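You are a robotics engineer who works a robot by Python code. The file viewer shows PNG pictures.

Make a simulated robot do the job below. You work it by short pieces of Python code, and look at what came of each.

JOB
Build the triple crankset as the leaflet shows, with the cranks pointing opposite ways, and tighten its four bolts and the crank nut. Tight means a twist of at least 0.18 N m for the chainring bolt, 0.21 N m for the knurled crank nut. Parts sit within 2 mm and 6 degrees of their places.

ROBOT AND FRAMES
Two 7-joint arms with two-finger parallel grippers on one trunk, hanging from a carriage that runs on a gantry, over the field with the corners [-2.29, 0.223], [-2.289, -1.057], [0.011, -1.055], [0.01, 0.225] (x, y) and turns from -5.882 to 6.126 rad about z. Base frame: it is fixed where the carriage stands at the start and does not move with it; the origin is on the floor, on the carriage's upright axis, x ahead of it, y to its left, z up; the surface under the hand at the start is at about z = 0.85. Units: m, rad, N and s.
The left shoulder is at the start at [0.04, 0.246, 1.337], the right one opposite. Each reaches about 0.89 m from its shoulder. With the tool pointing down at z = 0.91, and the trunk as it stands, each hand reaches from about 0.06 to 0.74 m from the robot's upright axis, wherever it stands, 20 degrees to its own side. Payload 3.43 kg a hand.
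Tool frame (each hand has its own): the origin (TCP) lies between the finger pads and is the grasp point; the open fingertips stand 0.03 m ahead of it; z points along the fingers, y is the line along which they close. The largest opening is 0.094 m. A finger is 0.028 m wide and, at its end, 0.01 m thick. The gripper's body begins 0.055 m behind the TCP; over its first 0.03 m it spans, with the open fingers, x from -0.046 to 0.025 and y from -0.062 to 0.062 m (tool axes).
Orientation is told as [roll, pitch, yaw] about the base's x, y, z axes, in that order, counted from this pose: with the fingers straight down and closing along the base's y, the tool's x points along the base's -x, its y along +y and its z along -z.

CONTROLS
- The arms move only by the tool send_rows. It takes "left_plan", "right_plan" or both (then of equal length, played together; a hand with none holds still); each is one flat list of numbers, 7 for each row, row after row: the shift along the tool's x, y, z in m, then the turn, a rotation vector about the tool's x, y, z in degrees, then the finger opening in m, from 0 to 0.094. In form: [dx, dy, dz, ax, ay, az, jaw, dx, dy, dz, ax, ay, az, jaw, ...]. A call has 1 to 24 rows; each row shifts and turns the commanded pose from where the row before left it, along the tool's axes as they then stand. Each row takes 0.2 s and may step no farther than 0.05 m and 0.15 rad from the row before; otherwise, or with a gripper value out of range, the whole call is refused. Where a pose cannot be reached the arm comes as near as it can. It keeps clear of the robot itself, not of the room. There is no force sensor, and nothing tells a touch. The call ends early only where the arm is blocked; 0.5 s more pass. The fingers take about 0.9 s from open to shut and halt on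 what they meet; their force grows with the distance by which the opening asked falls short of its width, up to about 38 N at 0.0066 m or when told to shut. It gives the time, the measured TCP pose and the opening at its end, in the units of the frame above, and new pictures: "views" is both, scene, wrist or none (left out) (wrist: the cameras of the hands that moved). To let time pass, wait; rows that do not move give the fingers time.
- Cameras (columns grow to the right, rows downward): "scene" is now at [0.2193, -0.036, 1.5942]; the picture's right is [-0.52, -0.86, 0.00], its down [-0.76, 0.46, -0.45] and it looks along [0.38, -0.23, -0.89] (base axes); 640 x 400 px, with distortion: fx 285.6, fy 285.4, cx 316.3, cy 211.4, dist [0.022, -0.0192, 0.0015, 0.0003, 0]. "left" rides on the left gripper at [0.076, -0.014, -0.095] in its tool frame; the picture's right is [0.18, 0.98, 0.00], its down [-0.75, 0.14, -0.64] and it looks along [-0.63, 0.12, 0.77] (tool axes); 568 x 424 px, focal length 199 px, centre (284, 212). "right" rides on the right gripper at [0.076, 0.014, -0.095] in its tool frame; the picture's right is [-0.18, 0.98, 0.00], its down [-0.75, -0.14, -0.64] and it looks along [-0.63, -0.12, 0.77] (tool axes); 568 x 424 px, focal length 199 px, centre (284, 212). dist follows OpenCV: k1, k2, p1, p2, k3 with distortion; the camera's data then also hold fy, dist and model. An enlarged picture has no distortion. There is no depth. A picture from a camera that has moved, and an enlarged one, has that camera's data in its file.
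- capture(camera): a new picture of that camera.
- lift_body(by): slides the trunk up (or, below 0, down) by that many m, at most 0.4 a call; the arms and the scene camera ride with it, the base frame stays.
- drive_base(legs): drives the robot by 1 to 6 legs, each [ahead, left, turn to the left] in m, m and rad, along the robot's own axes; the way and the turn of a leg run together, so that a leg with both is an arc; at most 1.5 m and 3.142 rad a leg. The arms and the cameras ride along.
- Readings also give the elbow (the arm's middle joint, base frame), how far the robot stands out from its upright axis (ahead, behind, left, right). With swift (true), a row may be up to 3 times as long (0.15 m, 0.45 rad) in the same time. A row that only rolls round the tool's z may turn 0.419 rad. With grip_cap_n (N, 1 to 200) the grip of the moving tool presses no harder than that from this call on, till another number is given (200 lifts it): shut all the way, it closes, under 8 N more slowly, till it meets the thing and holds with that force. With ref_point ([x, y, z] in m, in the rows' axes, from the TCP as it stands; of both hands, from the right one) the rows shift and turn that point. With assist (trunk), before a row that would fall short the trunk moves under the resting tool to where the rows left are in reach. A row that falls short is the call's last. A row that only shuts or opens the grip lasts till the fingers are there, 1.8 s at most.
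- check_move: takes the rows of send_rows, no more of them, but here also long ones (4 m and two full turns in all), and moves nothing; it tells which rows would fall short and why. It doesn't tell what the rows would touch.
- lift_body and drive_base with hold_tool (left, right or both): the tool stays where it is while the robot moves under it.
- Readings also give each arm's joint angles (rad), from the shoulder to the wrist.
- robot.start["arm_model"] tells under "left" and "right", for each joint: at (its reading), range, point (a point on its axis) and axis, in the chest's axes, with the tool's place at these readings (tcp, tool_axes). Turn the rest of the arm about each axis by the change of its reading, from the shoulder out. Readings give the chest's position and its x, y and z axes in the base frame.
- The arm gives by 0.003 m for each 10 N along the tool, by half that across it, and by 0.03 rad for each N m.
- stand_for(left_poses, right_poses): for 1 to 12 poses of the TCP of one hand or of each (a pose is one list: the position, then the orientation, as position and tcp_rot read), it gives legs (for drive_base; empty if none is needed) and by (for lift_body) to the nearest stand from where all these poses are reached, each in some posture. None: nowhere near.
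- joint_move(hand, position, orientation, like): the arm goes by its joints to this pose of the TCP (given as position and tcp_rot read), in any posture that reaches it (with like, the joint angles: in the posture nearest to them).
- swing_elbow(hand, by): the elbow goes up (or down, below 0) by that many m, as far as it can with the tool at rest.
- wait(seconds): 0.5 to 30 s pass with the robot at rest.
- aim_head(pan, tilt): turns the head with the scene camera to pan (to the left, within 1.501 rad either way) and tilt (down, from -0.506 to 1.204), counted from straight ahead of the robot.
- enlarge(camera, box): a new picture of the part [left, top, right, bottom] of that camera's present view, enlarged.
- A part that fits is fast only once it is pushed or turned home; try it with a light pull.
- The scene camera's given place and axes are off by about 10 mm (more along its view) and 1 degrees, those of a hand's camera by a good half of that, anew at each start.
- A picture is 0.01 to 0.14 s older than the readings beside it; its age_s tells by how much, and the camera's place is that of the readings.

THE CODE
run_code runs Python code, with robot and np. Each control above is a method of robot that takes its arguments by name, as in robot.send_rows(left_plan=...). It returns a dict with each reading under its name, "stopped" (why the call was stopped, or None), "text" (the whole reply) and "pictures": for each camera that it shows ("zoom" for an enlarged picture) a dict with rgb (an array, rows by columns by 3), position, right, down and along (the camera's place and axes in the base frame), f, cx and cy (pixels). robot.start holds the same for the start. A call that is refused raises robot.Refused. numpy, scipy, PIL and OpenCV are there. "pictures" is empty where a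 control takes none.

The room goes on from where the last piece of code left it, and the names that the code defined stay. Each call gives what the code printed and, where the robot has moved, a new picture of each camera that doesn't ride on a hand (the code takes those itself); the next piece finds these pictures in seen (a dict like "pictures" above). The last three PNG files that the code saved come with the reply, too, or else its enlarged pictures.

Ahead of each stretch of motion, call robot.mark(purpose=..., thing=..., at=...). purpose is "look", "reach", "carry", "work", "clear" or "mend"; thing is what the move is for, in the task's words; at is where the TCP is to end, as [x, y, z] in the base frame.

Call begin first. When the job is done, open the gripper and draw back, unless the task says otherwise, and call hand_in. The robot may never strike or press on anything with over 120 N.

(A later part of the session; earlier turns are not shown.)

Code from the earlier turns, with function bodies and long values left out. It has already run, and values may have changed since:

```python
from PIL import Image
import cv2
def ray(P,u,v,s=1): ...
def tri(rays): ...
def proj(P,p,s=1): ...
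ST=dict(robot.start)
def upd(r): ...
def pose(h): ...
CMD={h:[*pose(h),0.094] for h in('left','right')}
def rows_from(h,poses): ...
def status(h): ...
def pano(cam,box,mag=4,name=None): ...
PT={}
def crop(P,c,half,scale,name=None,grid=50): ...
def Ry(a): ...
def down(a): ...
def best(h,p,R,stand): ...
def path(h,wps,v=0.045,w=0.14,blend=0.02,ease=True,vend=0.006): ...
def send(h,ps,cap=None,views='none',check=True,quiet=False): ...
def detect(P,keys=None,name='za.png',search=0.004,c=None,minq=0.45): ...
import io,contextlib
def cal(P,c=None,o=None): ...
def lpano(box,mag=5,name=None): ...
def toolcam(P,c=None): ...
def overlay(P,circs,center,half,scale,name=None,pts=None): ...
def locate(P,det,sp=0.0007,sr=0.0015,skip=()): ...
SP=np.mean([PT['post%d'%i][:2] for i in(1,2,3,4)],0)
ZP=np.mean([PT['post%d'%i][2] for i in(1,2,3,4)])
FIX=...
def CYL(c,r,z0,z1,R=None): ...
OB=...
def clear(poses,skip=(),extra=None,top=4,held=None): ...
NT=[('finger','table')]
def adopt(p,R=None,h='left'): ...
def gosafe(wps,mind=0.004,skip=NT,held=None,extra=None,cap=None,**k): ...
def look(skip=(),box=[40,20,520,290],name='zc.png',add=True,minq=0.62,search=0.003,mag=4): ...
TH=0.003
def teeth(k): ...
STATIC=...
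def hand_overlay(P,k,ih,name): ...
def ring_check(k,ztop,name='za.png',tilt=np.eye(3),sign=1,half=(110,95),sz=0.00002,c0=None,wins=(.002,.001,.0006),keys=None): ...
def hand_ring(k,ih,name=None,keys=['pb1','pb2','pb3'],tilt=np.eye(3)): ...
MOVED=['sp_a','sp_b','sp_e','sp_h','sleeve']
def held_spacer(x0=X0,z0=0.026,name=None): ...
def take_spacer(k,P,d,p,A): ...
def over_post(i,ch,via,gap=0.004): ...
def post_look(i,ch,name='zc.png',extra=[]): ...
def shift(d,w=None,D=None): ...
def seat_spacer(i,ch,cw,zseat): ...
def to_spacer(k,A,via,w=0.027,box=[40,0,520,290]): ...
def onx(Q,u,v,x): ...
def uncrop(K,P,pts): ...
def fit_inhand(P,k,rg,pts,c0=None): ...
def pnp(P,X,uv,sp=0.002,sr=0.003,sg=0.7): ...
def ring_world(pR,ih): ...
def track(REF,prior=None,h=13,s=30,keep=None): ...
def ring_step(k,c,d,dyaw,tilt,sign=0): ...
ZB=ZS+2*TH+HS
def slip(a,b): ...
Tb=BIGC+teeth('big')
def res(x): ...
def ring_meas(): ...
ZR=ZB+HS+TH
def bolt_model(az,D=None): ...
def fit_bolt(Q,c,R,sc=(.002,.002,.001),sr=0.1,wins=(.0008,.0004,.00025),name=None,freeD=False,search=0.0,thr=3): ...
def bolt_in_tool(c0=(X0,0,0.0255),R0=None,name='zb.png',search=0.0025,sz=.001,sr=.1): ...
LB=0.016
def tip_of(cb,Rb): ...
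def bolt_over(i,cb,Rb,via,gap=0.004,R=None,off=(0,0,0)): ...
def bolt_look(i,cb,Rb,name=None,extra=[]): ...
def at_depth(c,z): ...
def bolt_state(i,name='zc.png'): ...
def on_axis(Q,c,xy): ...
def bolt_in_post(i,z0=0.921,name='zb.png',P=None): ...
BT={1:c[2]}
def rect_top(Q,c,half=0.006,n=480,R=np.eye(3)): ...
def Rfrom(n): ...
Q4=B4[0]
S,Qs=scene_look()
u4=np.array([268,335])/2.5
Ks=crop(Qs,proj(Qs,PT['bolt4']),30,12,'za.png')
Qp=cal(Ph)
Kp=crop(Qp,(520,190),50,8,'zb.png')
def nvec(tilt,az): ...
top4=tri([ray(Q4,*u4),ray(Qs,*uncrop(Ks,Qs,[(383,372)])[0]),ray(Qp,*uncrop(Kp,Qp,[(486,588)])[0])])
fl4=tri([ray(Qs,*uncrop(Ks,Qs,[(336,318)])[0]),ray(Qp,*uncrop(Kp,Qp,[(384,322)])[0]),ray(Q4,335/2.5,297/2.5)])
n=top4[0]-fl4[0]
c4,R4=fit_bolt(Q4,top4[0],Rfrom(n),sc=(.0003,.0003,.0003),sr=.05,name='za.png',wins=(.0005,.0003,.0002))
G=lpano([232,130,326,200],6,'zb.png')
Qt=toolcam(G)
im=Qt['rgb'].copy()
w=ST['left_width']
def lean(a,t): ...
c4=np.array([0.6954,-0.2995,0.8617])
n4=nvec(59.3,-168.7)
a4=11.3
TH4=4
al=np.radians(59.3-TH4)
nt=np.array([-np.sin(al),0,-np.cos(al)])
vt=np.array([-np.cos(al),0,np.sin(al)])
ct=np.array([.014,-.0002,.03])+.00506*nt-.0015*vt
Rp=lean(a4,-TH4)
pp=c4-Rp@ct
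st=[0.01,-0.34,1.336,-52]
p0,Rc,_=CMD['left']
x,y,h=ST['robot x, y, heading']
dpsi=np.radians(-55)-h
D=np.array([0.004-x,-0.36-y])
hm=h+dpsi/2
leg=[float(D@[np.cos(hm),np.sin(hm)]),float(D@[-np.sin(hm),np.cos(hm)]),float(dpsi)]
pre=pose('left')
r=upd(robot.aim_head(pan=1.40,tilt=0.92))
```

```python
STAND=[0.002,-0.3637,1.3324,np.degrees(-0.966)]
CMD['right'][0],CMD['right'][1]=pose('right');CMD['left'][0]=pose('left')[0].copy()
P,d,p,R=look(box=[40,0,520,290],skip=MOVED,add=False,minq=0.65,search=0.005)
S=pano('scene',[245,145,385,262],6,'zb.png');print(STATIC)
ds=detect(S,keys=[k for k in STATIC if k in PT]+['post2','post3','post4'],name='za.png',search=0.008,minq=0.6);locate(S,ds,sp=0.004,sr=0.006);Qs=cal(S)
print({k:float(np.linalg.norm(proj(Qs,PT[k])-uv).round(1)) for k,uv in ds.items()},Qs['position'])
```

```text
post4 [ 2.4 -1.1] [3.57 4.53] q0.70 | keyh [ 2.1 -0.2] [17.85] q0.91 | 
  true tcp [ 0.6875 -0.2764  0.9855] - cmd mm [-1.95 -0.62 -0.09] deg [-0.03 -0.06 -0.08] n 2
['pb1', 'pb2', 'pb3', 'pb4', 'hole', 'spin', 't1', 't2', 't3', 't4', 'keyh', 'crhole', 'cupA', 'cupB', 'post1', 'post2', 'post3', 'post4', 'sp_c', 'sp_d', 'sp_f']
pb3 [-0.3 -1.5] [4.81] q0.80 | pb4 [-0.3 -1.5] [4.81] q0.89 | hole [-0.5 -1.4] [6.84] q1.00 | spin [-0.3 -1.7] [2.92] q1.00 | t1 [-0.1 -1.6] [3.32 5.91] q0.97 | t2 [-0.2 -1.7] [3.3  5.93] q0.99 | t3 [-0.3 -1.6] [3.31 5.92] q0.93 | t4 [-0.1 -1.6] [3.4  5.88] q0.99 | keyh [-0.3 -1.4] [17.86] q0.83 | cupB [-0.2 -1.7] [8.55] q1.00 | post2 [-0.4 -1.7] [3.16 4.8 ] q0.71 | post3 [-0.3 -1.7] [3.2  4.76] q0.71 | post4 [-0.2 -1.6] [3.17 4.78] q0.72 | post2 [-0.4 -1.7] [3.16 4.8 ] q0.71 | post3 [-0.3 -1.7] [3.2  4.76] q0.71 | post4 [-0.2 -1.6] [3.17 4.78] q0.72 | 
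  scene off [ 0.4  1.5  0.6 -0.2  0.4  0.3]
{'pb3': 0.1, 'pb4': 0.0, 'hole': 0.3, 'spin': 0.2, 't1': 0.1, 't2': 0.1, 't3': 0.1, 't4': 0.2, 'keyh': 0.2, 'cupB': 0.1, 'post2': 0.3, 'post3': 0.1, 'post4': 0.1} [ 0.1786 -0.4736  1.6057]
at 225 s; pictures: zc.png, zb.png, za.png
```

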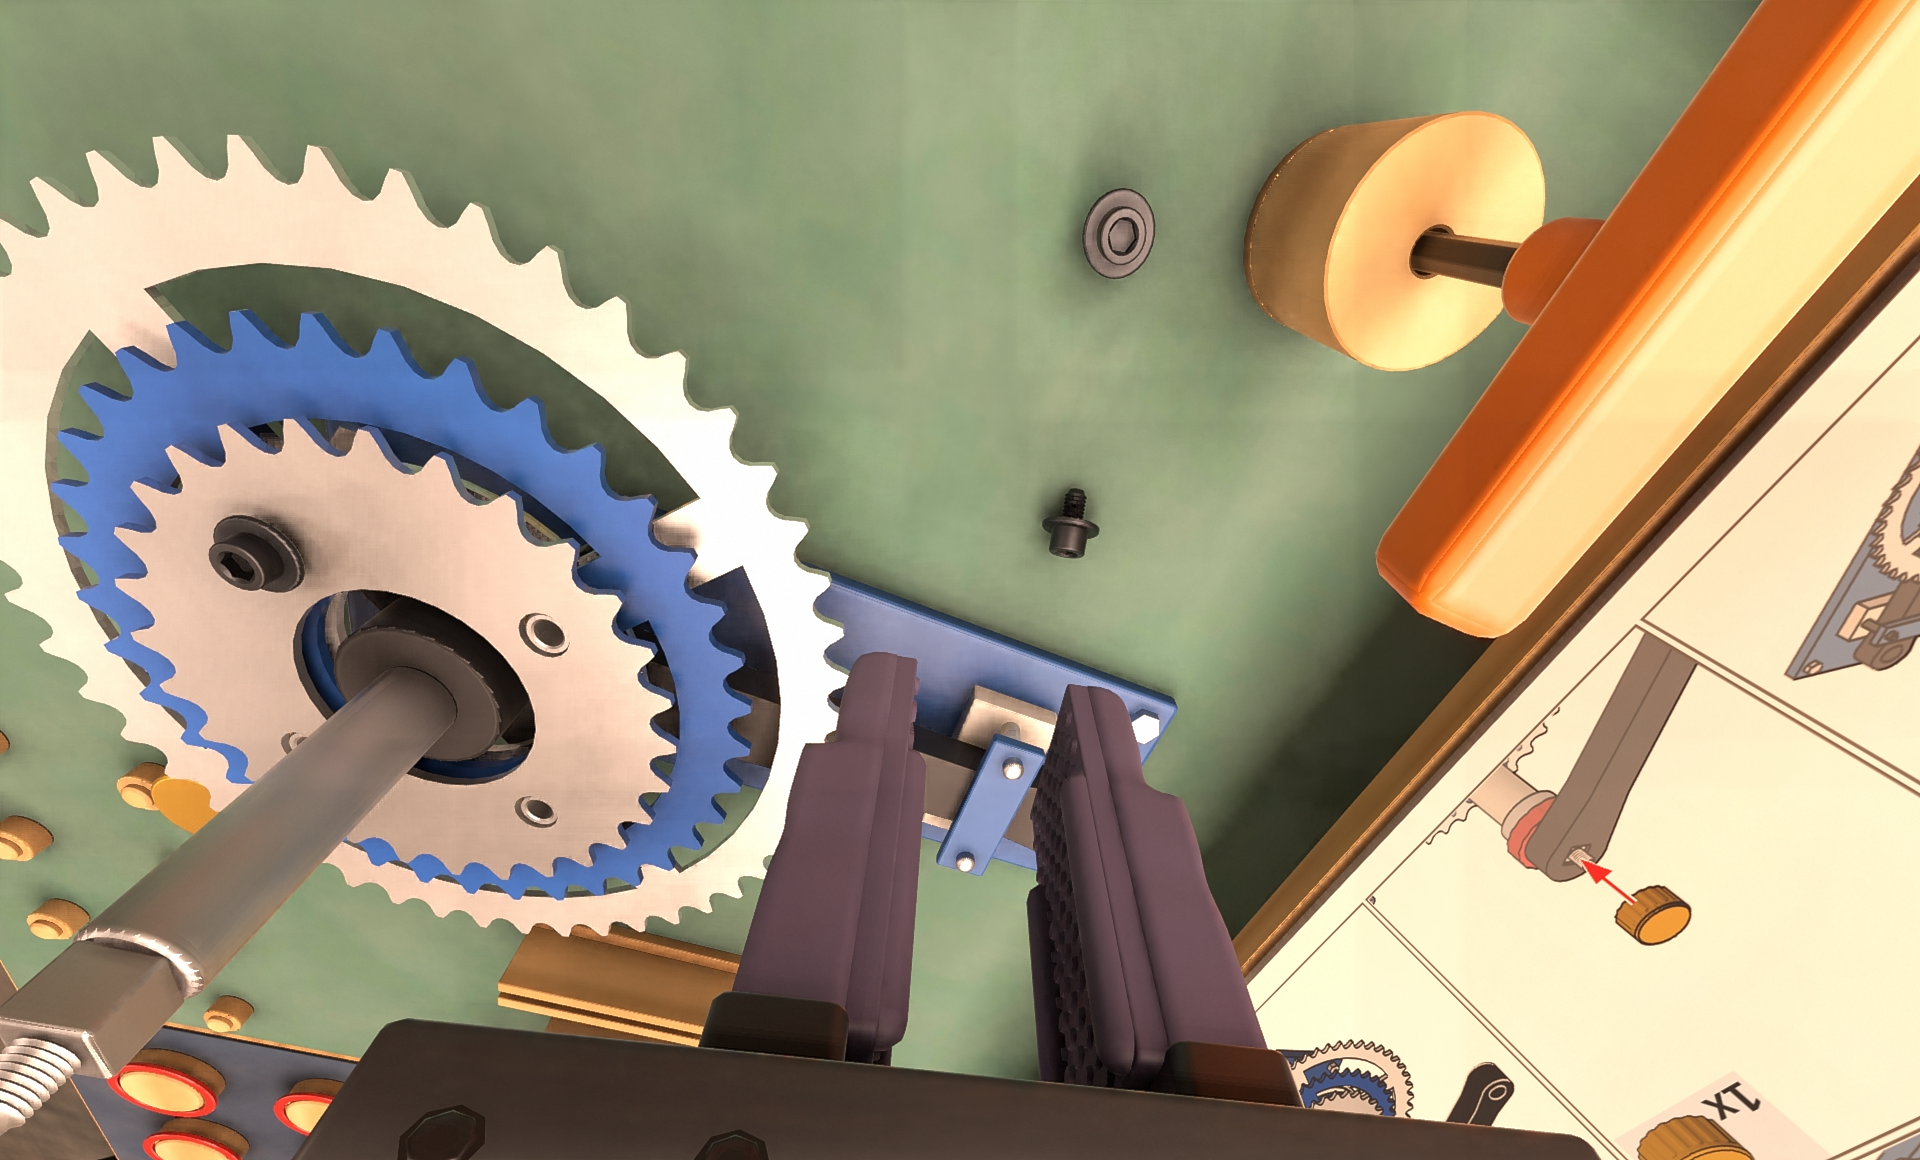

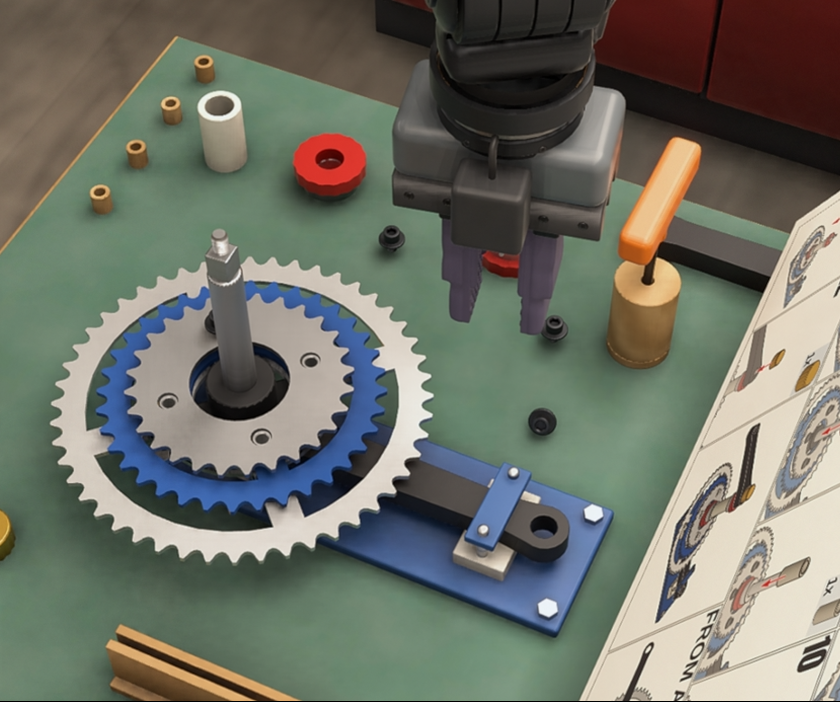

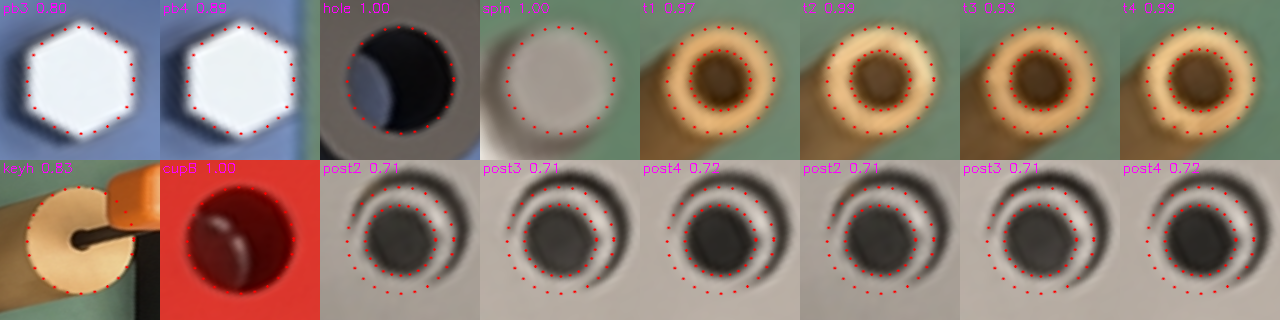

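```python
KV=[cal(P),Qs];SOFF=S['off'].copy();adopt(p)
STATIC=['pb3','pb4','hole','spin','t1','t2','t3','t4','keyh','crhole','cupA','cupB']
def scene_look(box=[245,145,385,262],keys=None,name=None):
    S=pano('scene',box,6,name);S['off']=SOFF.copy()
    with contextlib.redirect_stdout(io.StringIO()): d=detect(S,keys=[k for k in (keys or STATIC) if k in PT],name=None,search=0.004,minq=0.8)
    locate(S,d,sp=0.003,sr=0.004);Q=cal(S)
    print('  marks',{k:float(np.linalg.norm(proj(Q,PT[k])-uv).round(1)) for k,uv in d.items()})
    return S,Q
c3,_=fit_bolt(KV[0],PT['bolt3'],np.eye(3),sc=(.002,.002,1e-6),sr=1e-5,search=0.002);PT['bolt3']=c3
gosafe([(pp+[0,0,0.05],Rp,.024),(pp+[0,0,0.018],Rp,.024)],skip=NT+['bolt4'])
P,d,p,R=look(box=[40,0,520,290],skip=MOVED,add=False,minq=0.65,search=0.004)
G=lpano([250,115,320,185],6);G['off']=P['off'];Gb=cal(G)
def draw_bolt(Q,c,n,name,half=110,scale=4,extra=[]):
    Rb=Rfrom(n);L=[(c,.0049),(c,.0033),(c-.00606*n,.0049),(c-.00606*n,.0078),(c-.0075*n,.0078),(c-.0075*n,.003),(c-LB*n,.0026)]
    overlay(Q,[(a,r_,(0,255,255),Rb) for a,r_ in L]+extra,c-.007*n,half,scale);K=crop(Q,proj(Q,c-.007*n),half,scale);im=np.clip(255*(K['rgb']/255.)**0.6,0,255).astype(np.uint8)
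    th=np.linspace(0,2*np.pi,24,endpoint=False);U=np.cos(th)[:,None]*Rb[:,0]+np.sin(th)[:,None]*Rb[:,1]
    for a,r_ in L:
        for uv in proj(K,a+r_*U): cv2.circle(im,tuple((uv*16).round().astype(int)),18,(0,255,255),-1,cv2.LINE_AA,4)
    for a,r_ in extra:
        for uv in proj(K,a+r_*np.stack([np.cos(th),np.sin(th),0*th],1)): cv2.circle(im,tuple((uv*16).round().astype(int)),18,(255,0,0),-1,cv2.LINE_AA,4)
    Image.fromarray(im).save(name);return K
def draw_bolt(Q,c,n,name,half=110,scale=4,extra=[]):
    Rb=Rfrom(n);L=[(c,.0049),(c,.0033),(c-.00606*n,.0078),(c-.0075*n,.0078),(c-LB*n,.0026)]
    K=crop(Q,proj(Q,c-.007*n),half,scale);im=np.clip(255*(K['rgb']/255.)**0.6,0,255).astype(np.uint8)
    th=np.linspace(0,2*np.pi,24,endpoint=False);U=np.cos(th)[:,None]*Rb[:,0]+np.sin(th)[:,None]*Rb[:,1]
    for a,r_ in L:
        for uv in proj(K,a+r_*U): cv2.circle(im,tuple((uv*16).round().astype(int)),18,(0,255,255),-1,cv2.LINE_AA,4)
    for a,r_ in extra:
        for uv in proj(K,a+r_*np.stack([np.cos(th),np.sin(th),0*th],1)): cv2.circle(im,tuple((uv*16).round().astype(int)),18,(255,0,0),-1,cv2.LINE_AA,4)
    Image.fromarray(im).save(name);return K
K=draw_bolt(Gb,c4,n4,'zb.png')
```

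```text
bolt top [ 0.7613 -0.2806  0.8672] tilt deg [-0. -0.] inliers 73/118 
  clearance mm: finger/plate 16.0@9, finger/clamp 18.2@9, body/key 19.2@6, finger/bigseat 26.6@9
left t 226.4 pos [ 0.6848 -0.3014  0.9056] rpy deg [   0.2    3.8 -168.7] w 0.0242 | err mm [1.6 0.7 0.8] deg [-0.21  0.18  0.01] q [1.459, 1.527, -1.981, 1.625, -1.026, -0.093, -0.321] stop None
hole [1.7 0.7] [6.85] q0.97 | keyh [1.5 0.9] [17.86] q0.66 | 
  true tcp [ 0.6835 -0.3014  0.9057] - cmd mm [0.3  0.72 0.97] deg [-0.22  0.09 -0.07] n 2
at 226 s; pictures: scene, zc.png, za.png, zb.png
```

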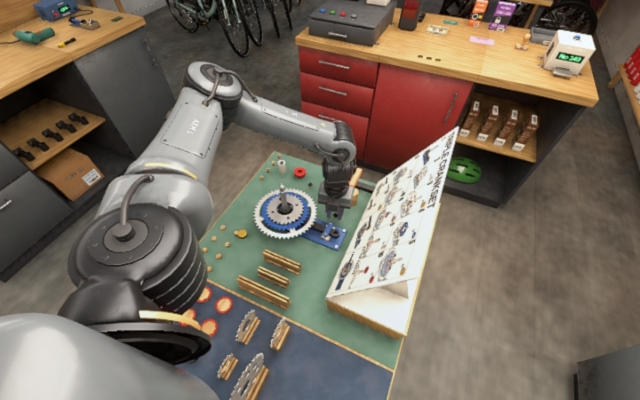

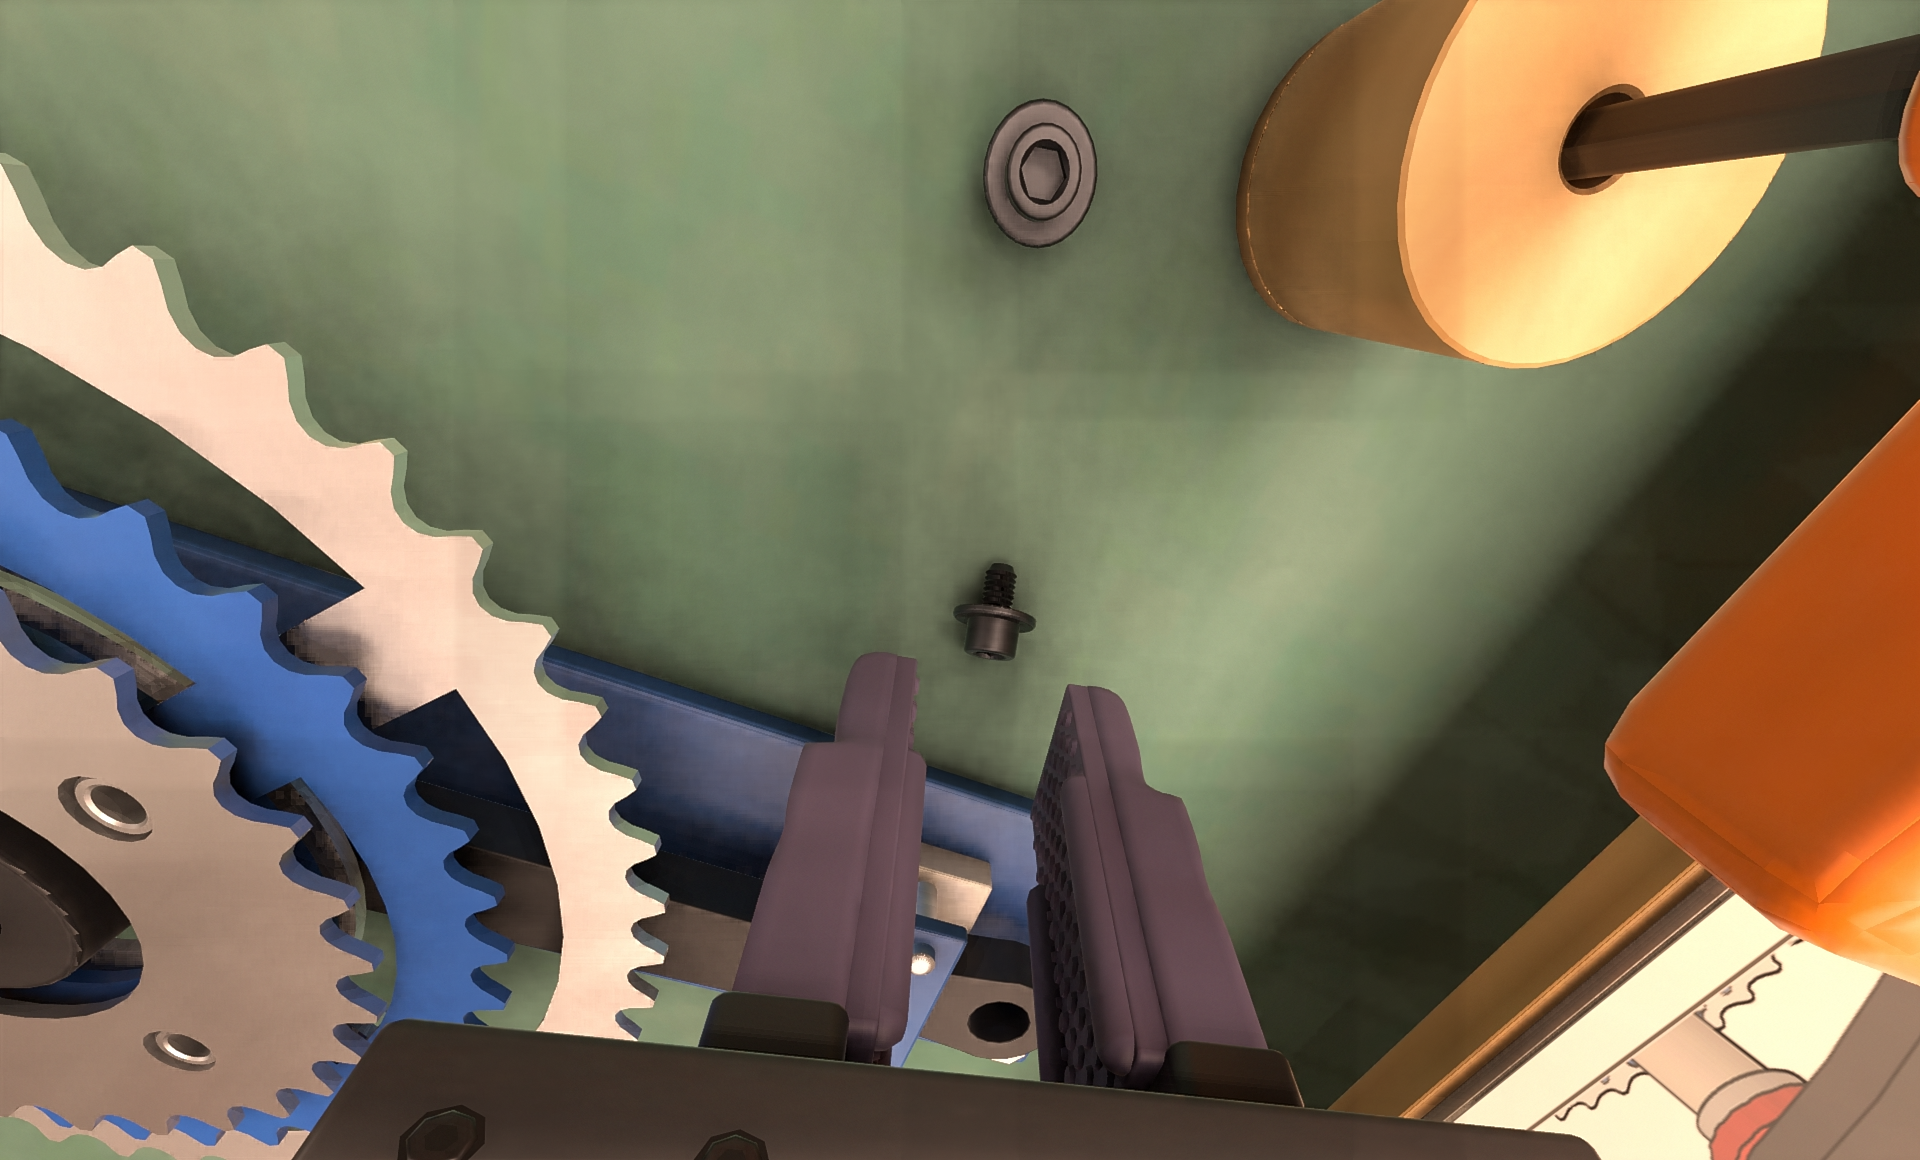

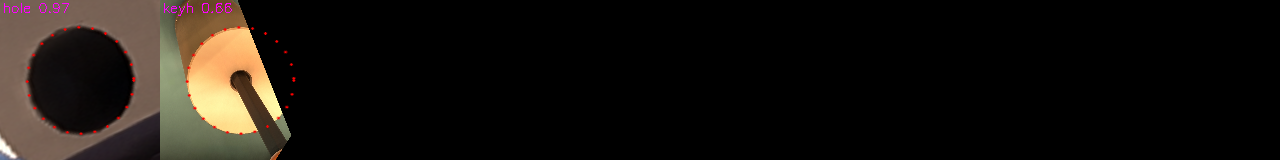

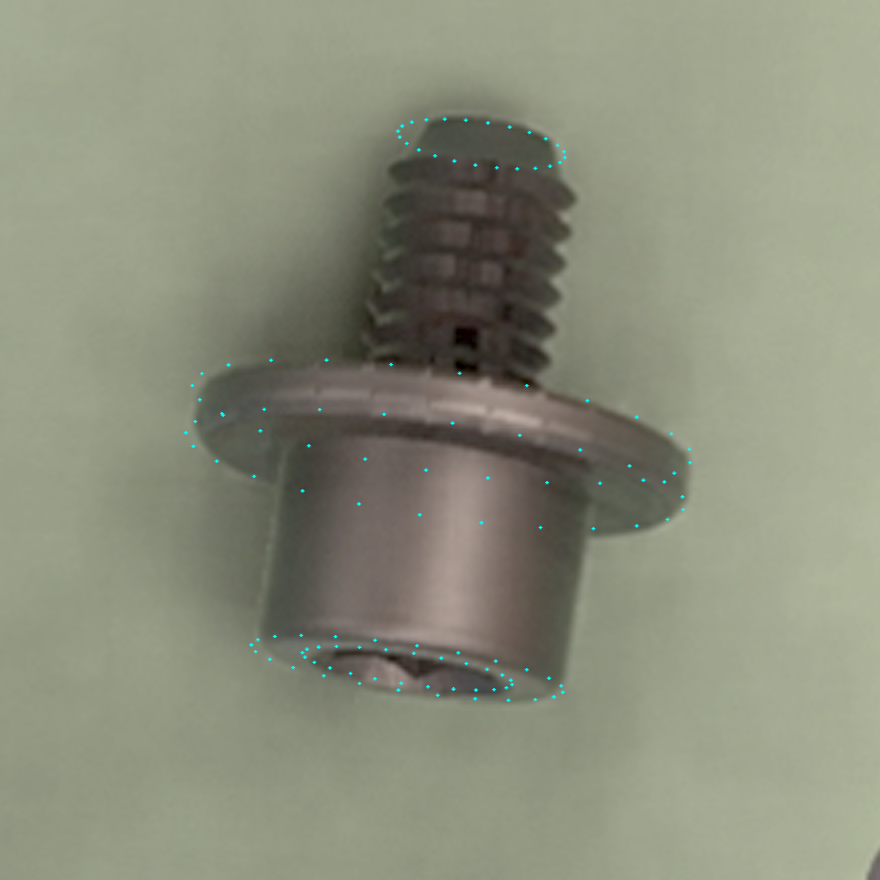

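```python
c4=c4+[0,-.0001,0];pp=c4-Rp@ct;adopt(p);rd0=pose('left')[0].copy();p_0=p.copy()
gosafe([(pp,Rp,.024)],vend=0.004,skip=NT+['bolt4'],mind=0.002)
P,d,p,R=look(box=[140,0,520,290],skip=MOVED,add=False,minq=0.6,search=0.004,name=None)
print('by reading',((p_0+pose('left')[0]-rd0-pp)*1000).round(2),'by marks',((p-pp)*1000).round(2))
G=lpano([232,120,326,200],6);Qt=toolcam(G)
K=draw_bolt(Qt,ct,nt,'zb.png',half=130,scale=3.5)
```

```text
clearance mm: finger/plate 4.1@5, finger/clamp 16.9@5, body/key 18.9@0, finger/bigseat 25.1@1
left t 227.4 pos [ 0.6844 -0.3025  0.8862] rpy deg [   0.2    3.8 -168.7] w 0.0242 | err mm [ 1.2 -0.3 -0.6] deg [-0.21  0.18  0.01] q [1.415, 1.492, -2.002, 1.595, -0.962, -0.086, -0.312] stop None

  true tcp [ 0.686  -0.3027  0.8852] - cmd mm [ 2.83 -0.42 -1.57] deg [-0.21  0.15 -0.08] n 0
by reading [-0.1  -0.28 -0.43] by marks [ 2.83 -0.42 -1.57]
at 227 s; pictures: scene, zb.png
```

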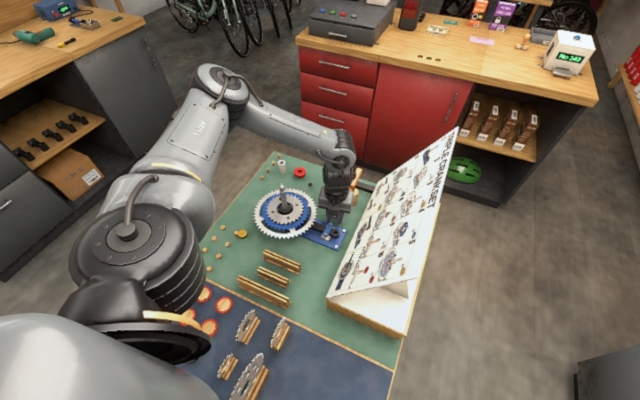

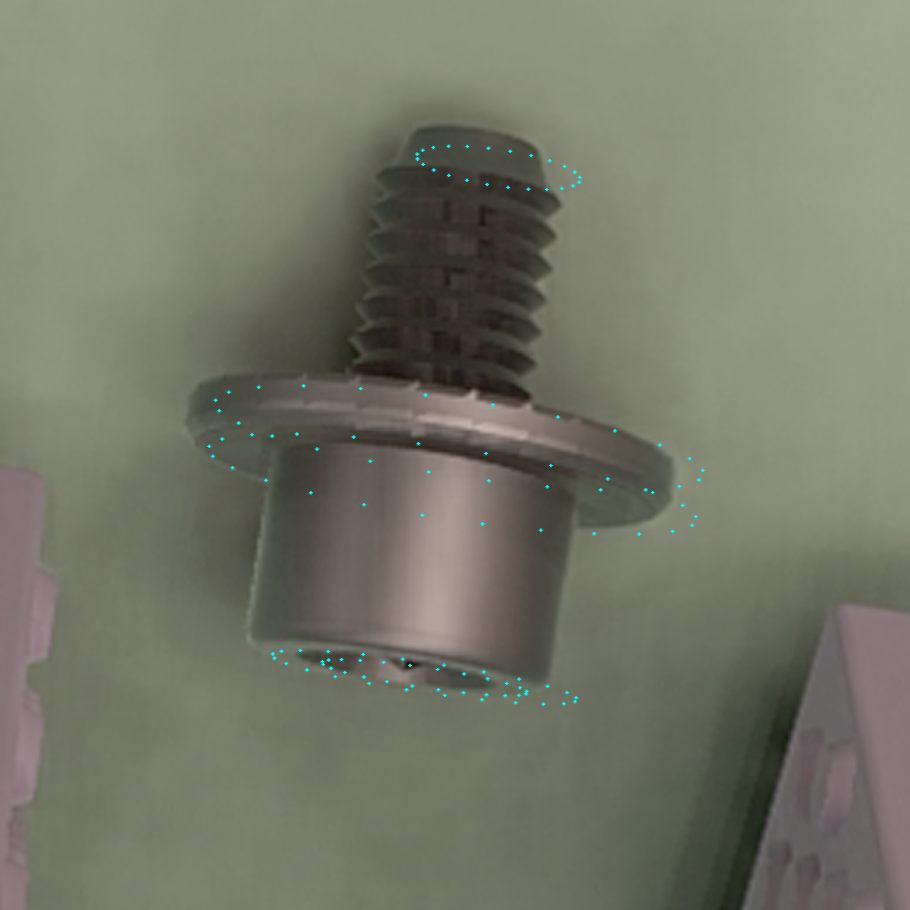

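```python
send('left',[shift(Rp@[.0003,-.0007,0],0.024),shift(Rp@[.0003,-.0007,0],0.0)],cap=13,check=False)
if ST['left_width']>0.012: upd(robot.wait(seconds=0.6));status('left')
G=lpano([232,120,326,200],6);Qt=toolcam(G)
K=draw_bolt(Qt,ct,nt,'zb.png',half=130,scale=3.5)
```

```text
left t 229.1 pos [ 0.6851 -0.3018  0.8859] rpy deg [   0.2    3.9 -168.8] w 0.0086 | err mm [ 1.7 -0.3 -0.9] deg [-0.24  0.06 -0.11] q [1.414, 1.494, -2.0, 1.595, -0.96, -0.089, -0.316] stop None
at 229 s; pictures: scene, zb.png
```

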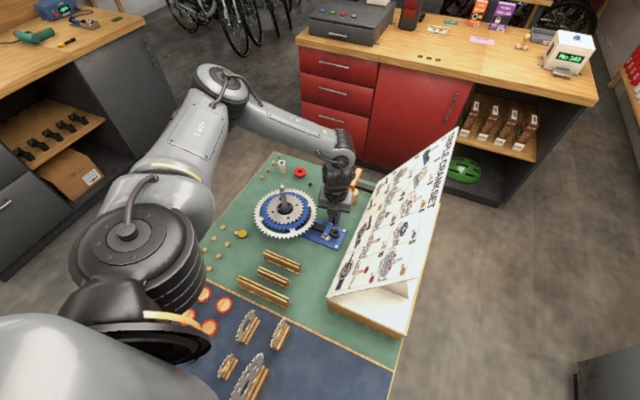

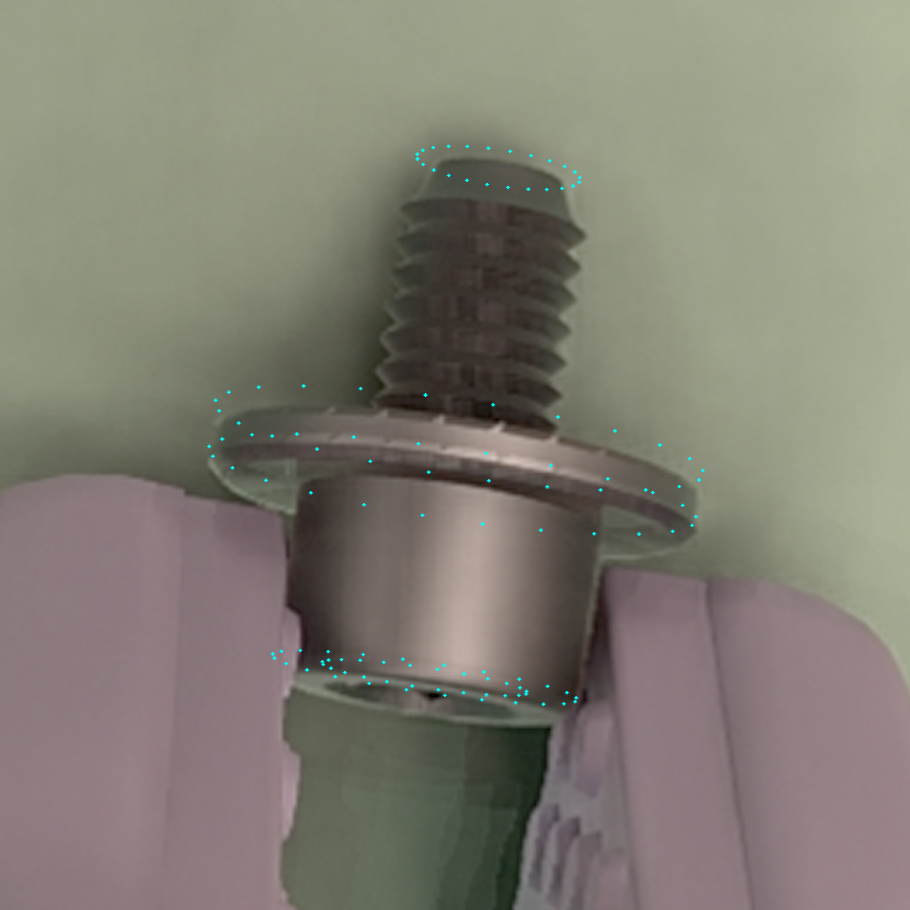

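```python
ct=np.array([0.0101,-0.0002,0.0254]);al=np.radians(54.6);nt=np.array([-np.sin(al),0,-np.cos(al)]);OB.pop('bolt4')
K=draw_bolt(Qt,ct,nt,'za.png',half=130,scale=3)
AZ4=108;Ri=lean(AZ4,54.6);tipt=ct-LB*nt;ti=np.r_[PT['post2'][:2],ZP+0.006]-Ri@tipt;print(ti)
p0=CMD['left'][0]
wps=[(p0+[0,0,0.04],Rp,0),([0.69,-0.265,0.985],lean(22,0),0),([0.695,-0.17,1.0],lean(55,14),0),([0.66,-0.095,1.0],lean(88,34),0),(ti+[0,0.012,0.04],lean(AZ4-3,51),0),(ti+[0,0,0.018],Ri,0),(ti,Ri,0)]
load=np.array([tipt]+[ct-.007*nt+.008*Rfrom(nt)@[np.cos(a),np.sin(a),0] for a in np.arange(8)*np.pi/4])
ps=path('left',wps,blend=0.018,vend=0.004);print(len(ps));clear(ps,NT+[('load','table'),('finger','plate')],load,held=.009,top=8)
t=robot.check_move(left_plan=rows_from('left',ps[1::2]+[ps[-1]]))['text'];print(t)
assert 'every row' in t
robot.mark(purpose='carry',thing='chainring bolt',at=ti.tolist())
send('left',ps)
Ph2=lpano([130,0,430,215],5,'zc.png');S,Qs=scene_look(name='zb.png')
```

```text
[ 0.5925 -0.1191  0.954 ]
20
  clearance mm: load/smallseat 5.5@19, load/post2 6.0@19, finger/spindle 7.6@18, load/spacer2 8.5@19, load/blueseat 13.0@19, finger/smallseat 15.7@19, finger/post2 16.2@19, load/hub 18.0@19
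every row is in reach
left t 233.5 pos [ 0.5948 -0.1193  0.9531] rpy deg [ -0.3 -54.5 -71.8] w 0.0086 | err mm [ 2.3 -0.2 -0.9] deg [ 0.    0.17 -0.03] q [1.796, 2.534, -2.157, 1.676, -0.709, 0.634, 0.522] stop None
  scene off [0.5 1.1 0.5 0.  0.2 0.5]
  marks {'pb3': 0.2, 'pb4': 0.0, 'hole': 0.2, 'spin': 0.1, 't1': 0.2, 't2': 0.0, 't3': 0.1, 't4': 0.1, 'keyh': 0.2, 'cupA': 0.0, 'cupB': 0.0}
at 234 s; pictures: scene, za.png, zc.png, zb.png
```

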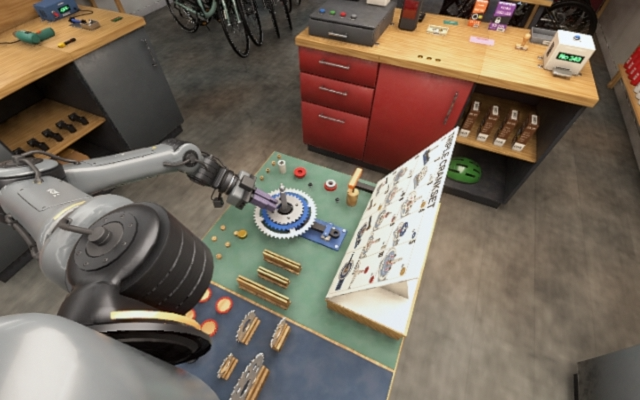

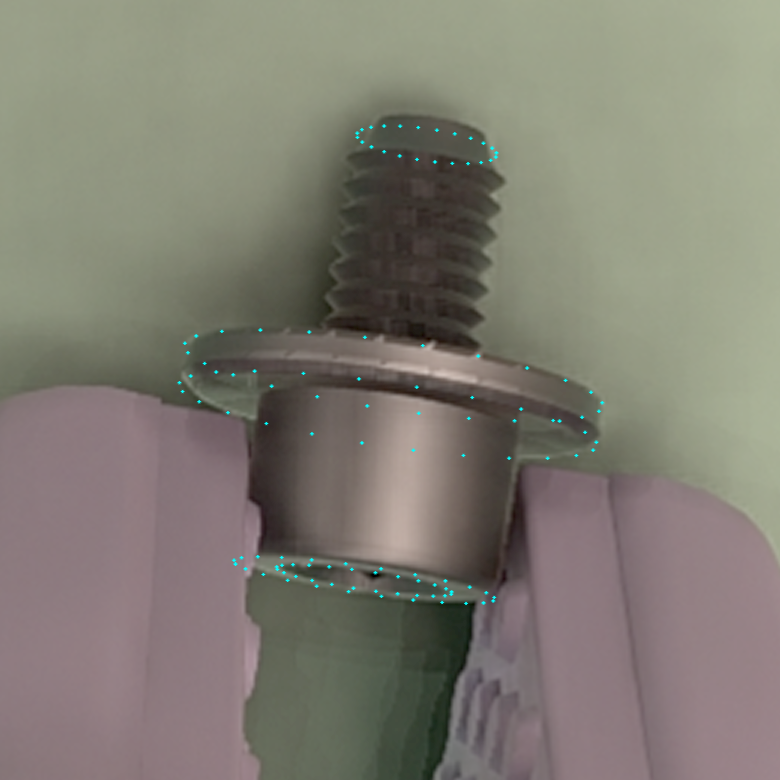

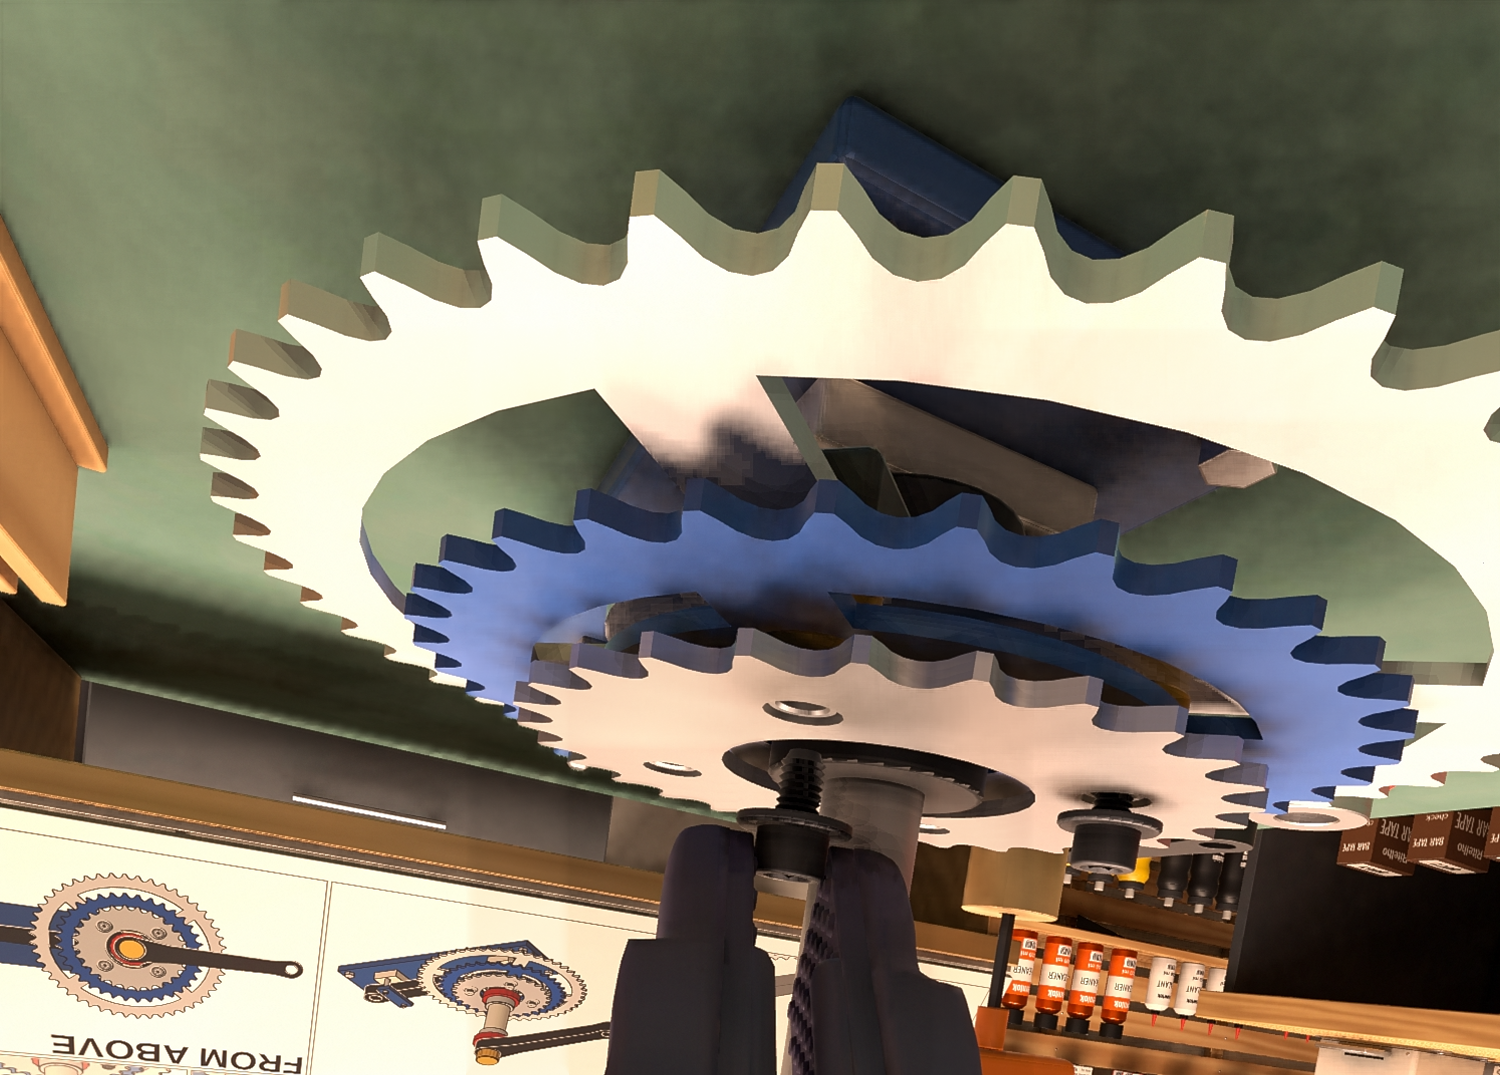

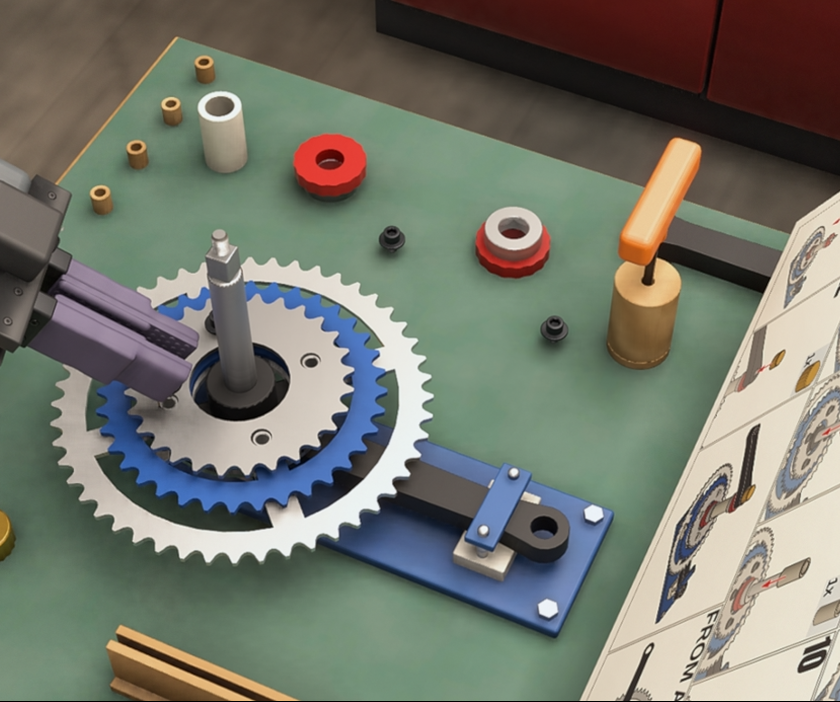

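```python
gp=np.array([(285,316,287,283),(371,272,373,234),(488,238,491,196),(643,216,646,170),(825,210,829,163),(1022,224,1026,177),(1213,260,1219,212),(1385,313,1392,264)],float).reshape(-1,2,2)
uvb=proj(cal(Ph2),Tb);near=np.linalg.norm(Tb-Ph2['position'],axis=1)
i0=int(np.argmin(np.linalg.norm(uvb-gp[4,0],axis=1)+1e3*(near>0.15)));print(i0,uvb[i0],uvb[i0+1])
idx=[i0+4-j for j in range(8)] if uvb[i0+1,0]<uvb[i0,0] else [i0-4+j for j in range(8)]
X=np.vstack([Tb[idx],Tb[idx]-[0,0,TH],PT['post2'],PT['post3'],np.r_[PT['post1'][:2],BT[1]]]);uv=np.vstack([gp[:,0],gp[:,1],[(803,709),(672,767),(1104,865)]])
p,R=pnp(Ph2,X,uv);REF=(Ph2,X)
ct=ct+[0,0.0002,0]
def lean_show(P,p,R):
    cw=p+R@ct;nw=R@nt;tw=cw-LB*nw;post=PT['post2'];print('  tip - post mm',((tw-post)*1000).round(2),'tilt',np.degrees(nw[:2]).round(1))
    draw_bolt(cal(P),cw,nw,'zb.png',half=120,scale=3.6,extra=[(post,.0035),(post,.0046)])
    S,Qs=scene_look();draw_bolt(Qs,cw,nw,'za.png',half=45,scale=9,extra=[(post,.0035)]);return tw
tw=lean_show(Ph2,p,R)
```

```text
16 [809.3314 253.3834] [628.7625 256.3481]
  true tcp [ 0.5944 -0.1205  0.9542] - cmd mm [ 1.92 -1.41  0.28] deg [ 0.44  0.47 -0.08] res px [2.3 3.6 0.2 1.  0.8 1.9 0.5 2.2 1.  1.  2.2 2.3 2.1 1.8 1.7 1.3 4.  2.  6. ]
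  tip - post mm [ 1.77 -1.05  6.17] tilt [ 0.5 -0.4]
  scene off [0.5 1.2 0.5 0.  0.2 0.5]
  marks {'pb3': 0.2, 'pb4': 0.0, 'hole': 0.2, 'spin': 0.1, 't1': 0.2, 't2': 0.0, 't3': 0.1, 't4': 0.1, 'keyh': 0.2, 'cupA': 0.1, 'cupB': 0.1}
at 234 s; pictures: zb.png, za.png
```

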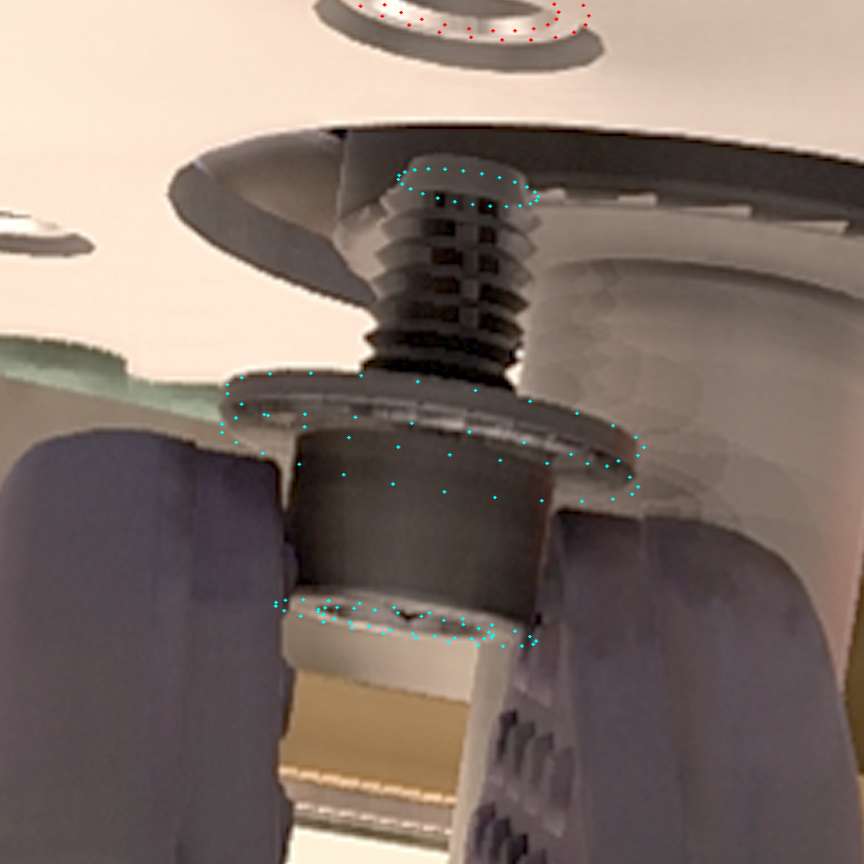

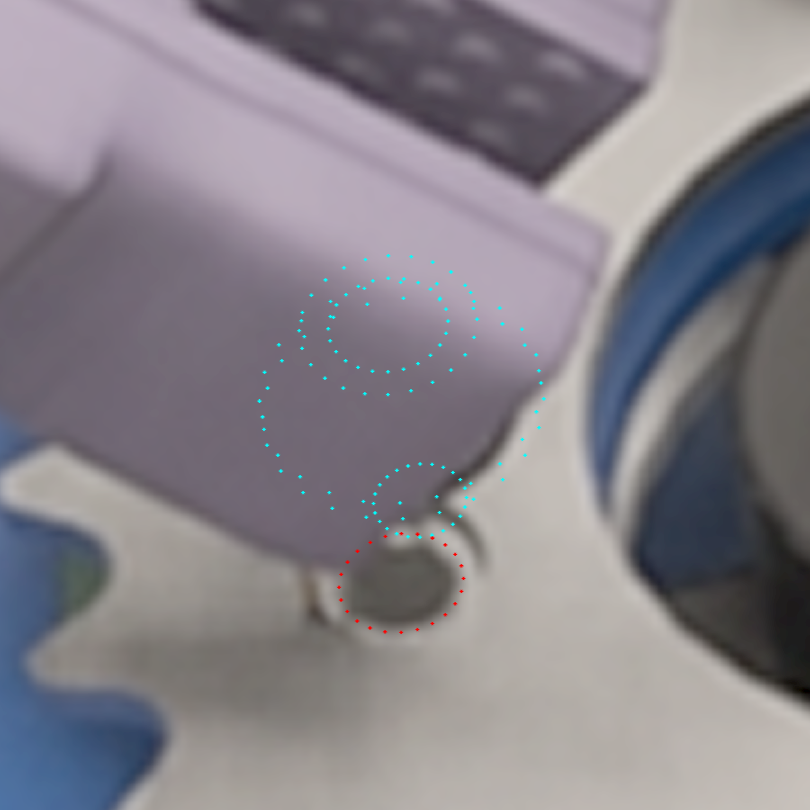

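```python
def track(REF,h=13,s=30,box=[130,0,430,215],prior=None):
    P0,X=REF;X=np.array(X);P=lpano(box,5);P['off']=P0['off'].copy()
    u0=proj(cal(P0),X);u1=proj(cal(P),X);g0=cv2.cvtColor(P0['rgb'],cv2.COLOR_RGB2GRAY).astype(np.float32);g1=cv2.cvtColor(P['rgb'],cv2.COLOR_RGB2GRAY).astype(np.float32)
    Xs=[];U=[]
    for x,a,b in zip(X,u0,u1):
        if min(*a,*b)<h+s: continue
        t=cv2.getRectSubPix(g0,(2*h+1,2*h+1),tuple(map(float,a)));w=cv2.getRectSubPix(g1,(2*(h+s)+1,2*(h+s)+1),tuple(map(float,b)))
        m=cv2.matchTemplate(w,t,cv2.TM_CCOEFF_NORMED);j,i=np.unravel_index(m.argmax(),m.shape)
        if m[j,i]<0.8 or not(0<i<2*s and 0<j<2*s): continue
        f=lambda y0,y1,y2:.5*(y0-y2)/(y0-2*y1+y2)
        Xs.append(x);U.append(b+[i-s+f(*m[j,i-1:i+2]),j-s+f(*m[j-1:j+2,i])])
    return P,pnp(P,np.array(Xs),np.array(U))
REF=(Ph2,np.vstack([X,(np.r_[SP,ZB]+teeth('blue'))[7:18],(np.r_[SP,ZR]+teeth('small'))[5:14]]))
send('left',[shift([-.0015,.0004,-z]) for z in(.0015,.003,.0042)])
P1,(p,R)=track(REF);tw=lean_show(P1,p,R)
```

```text
left t 234.4 pos [ 0.5927 -0.1189  0.9485] rpy deg [ -0.4 -54.4 -71.6] w 0.0086 | err mm [ 1.7 -0.2 -1.3] deg [0.09 0.27 0.05] q [1.759, 2.517, -2.192, 1.677, -0.632, 0.651, 0.55] stop None
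  true tcp [ 0.5919 -0.1195  0.9498] - cmd mm [ 0.95 -0.83  0.08] deg [ 0.41  0.48 -0.04] res px [ 0.4  0.4  0.   0.   0.3  0.2  0.3  0.2 23.3  0.3  0.2  0.1  0.4  0.7  0.5  0.3  1.1  0.2  2.5  0.5  0.5  0.2  0.1  0.1  0.3  2.3  1.2  0.5  0.8
  0.2  0.4  0.6  0.5  0.5  0.8  0.7  0.5]
  tip - post mm [-0.69 -0.09  1.77] tilt [ 0.5 -0.4]
  scene off [0.4 1.2 0.5 0.1 0.2 0.4]
  marks {'pb3': 0.2, 'pb4': 0.0, 'hole': 0.2, 'spin': 0.1, 't1': 0.2, 't2': 0.0, 't3': 0.1, 't4': 0.2, 'keyh': 0.2, 'cupA': 0.0, 'cupB': 0.1}
at 234 s; pictures: scene, zb.png, za.png
```

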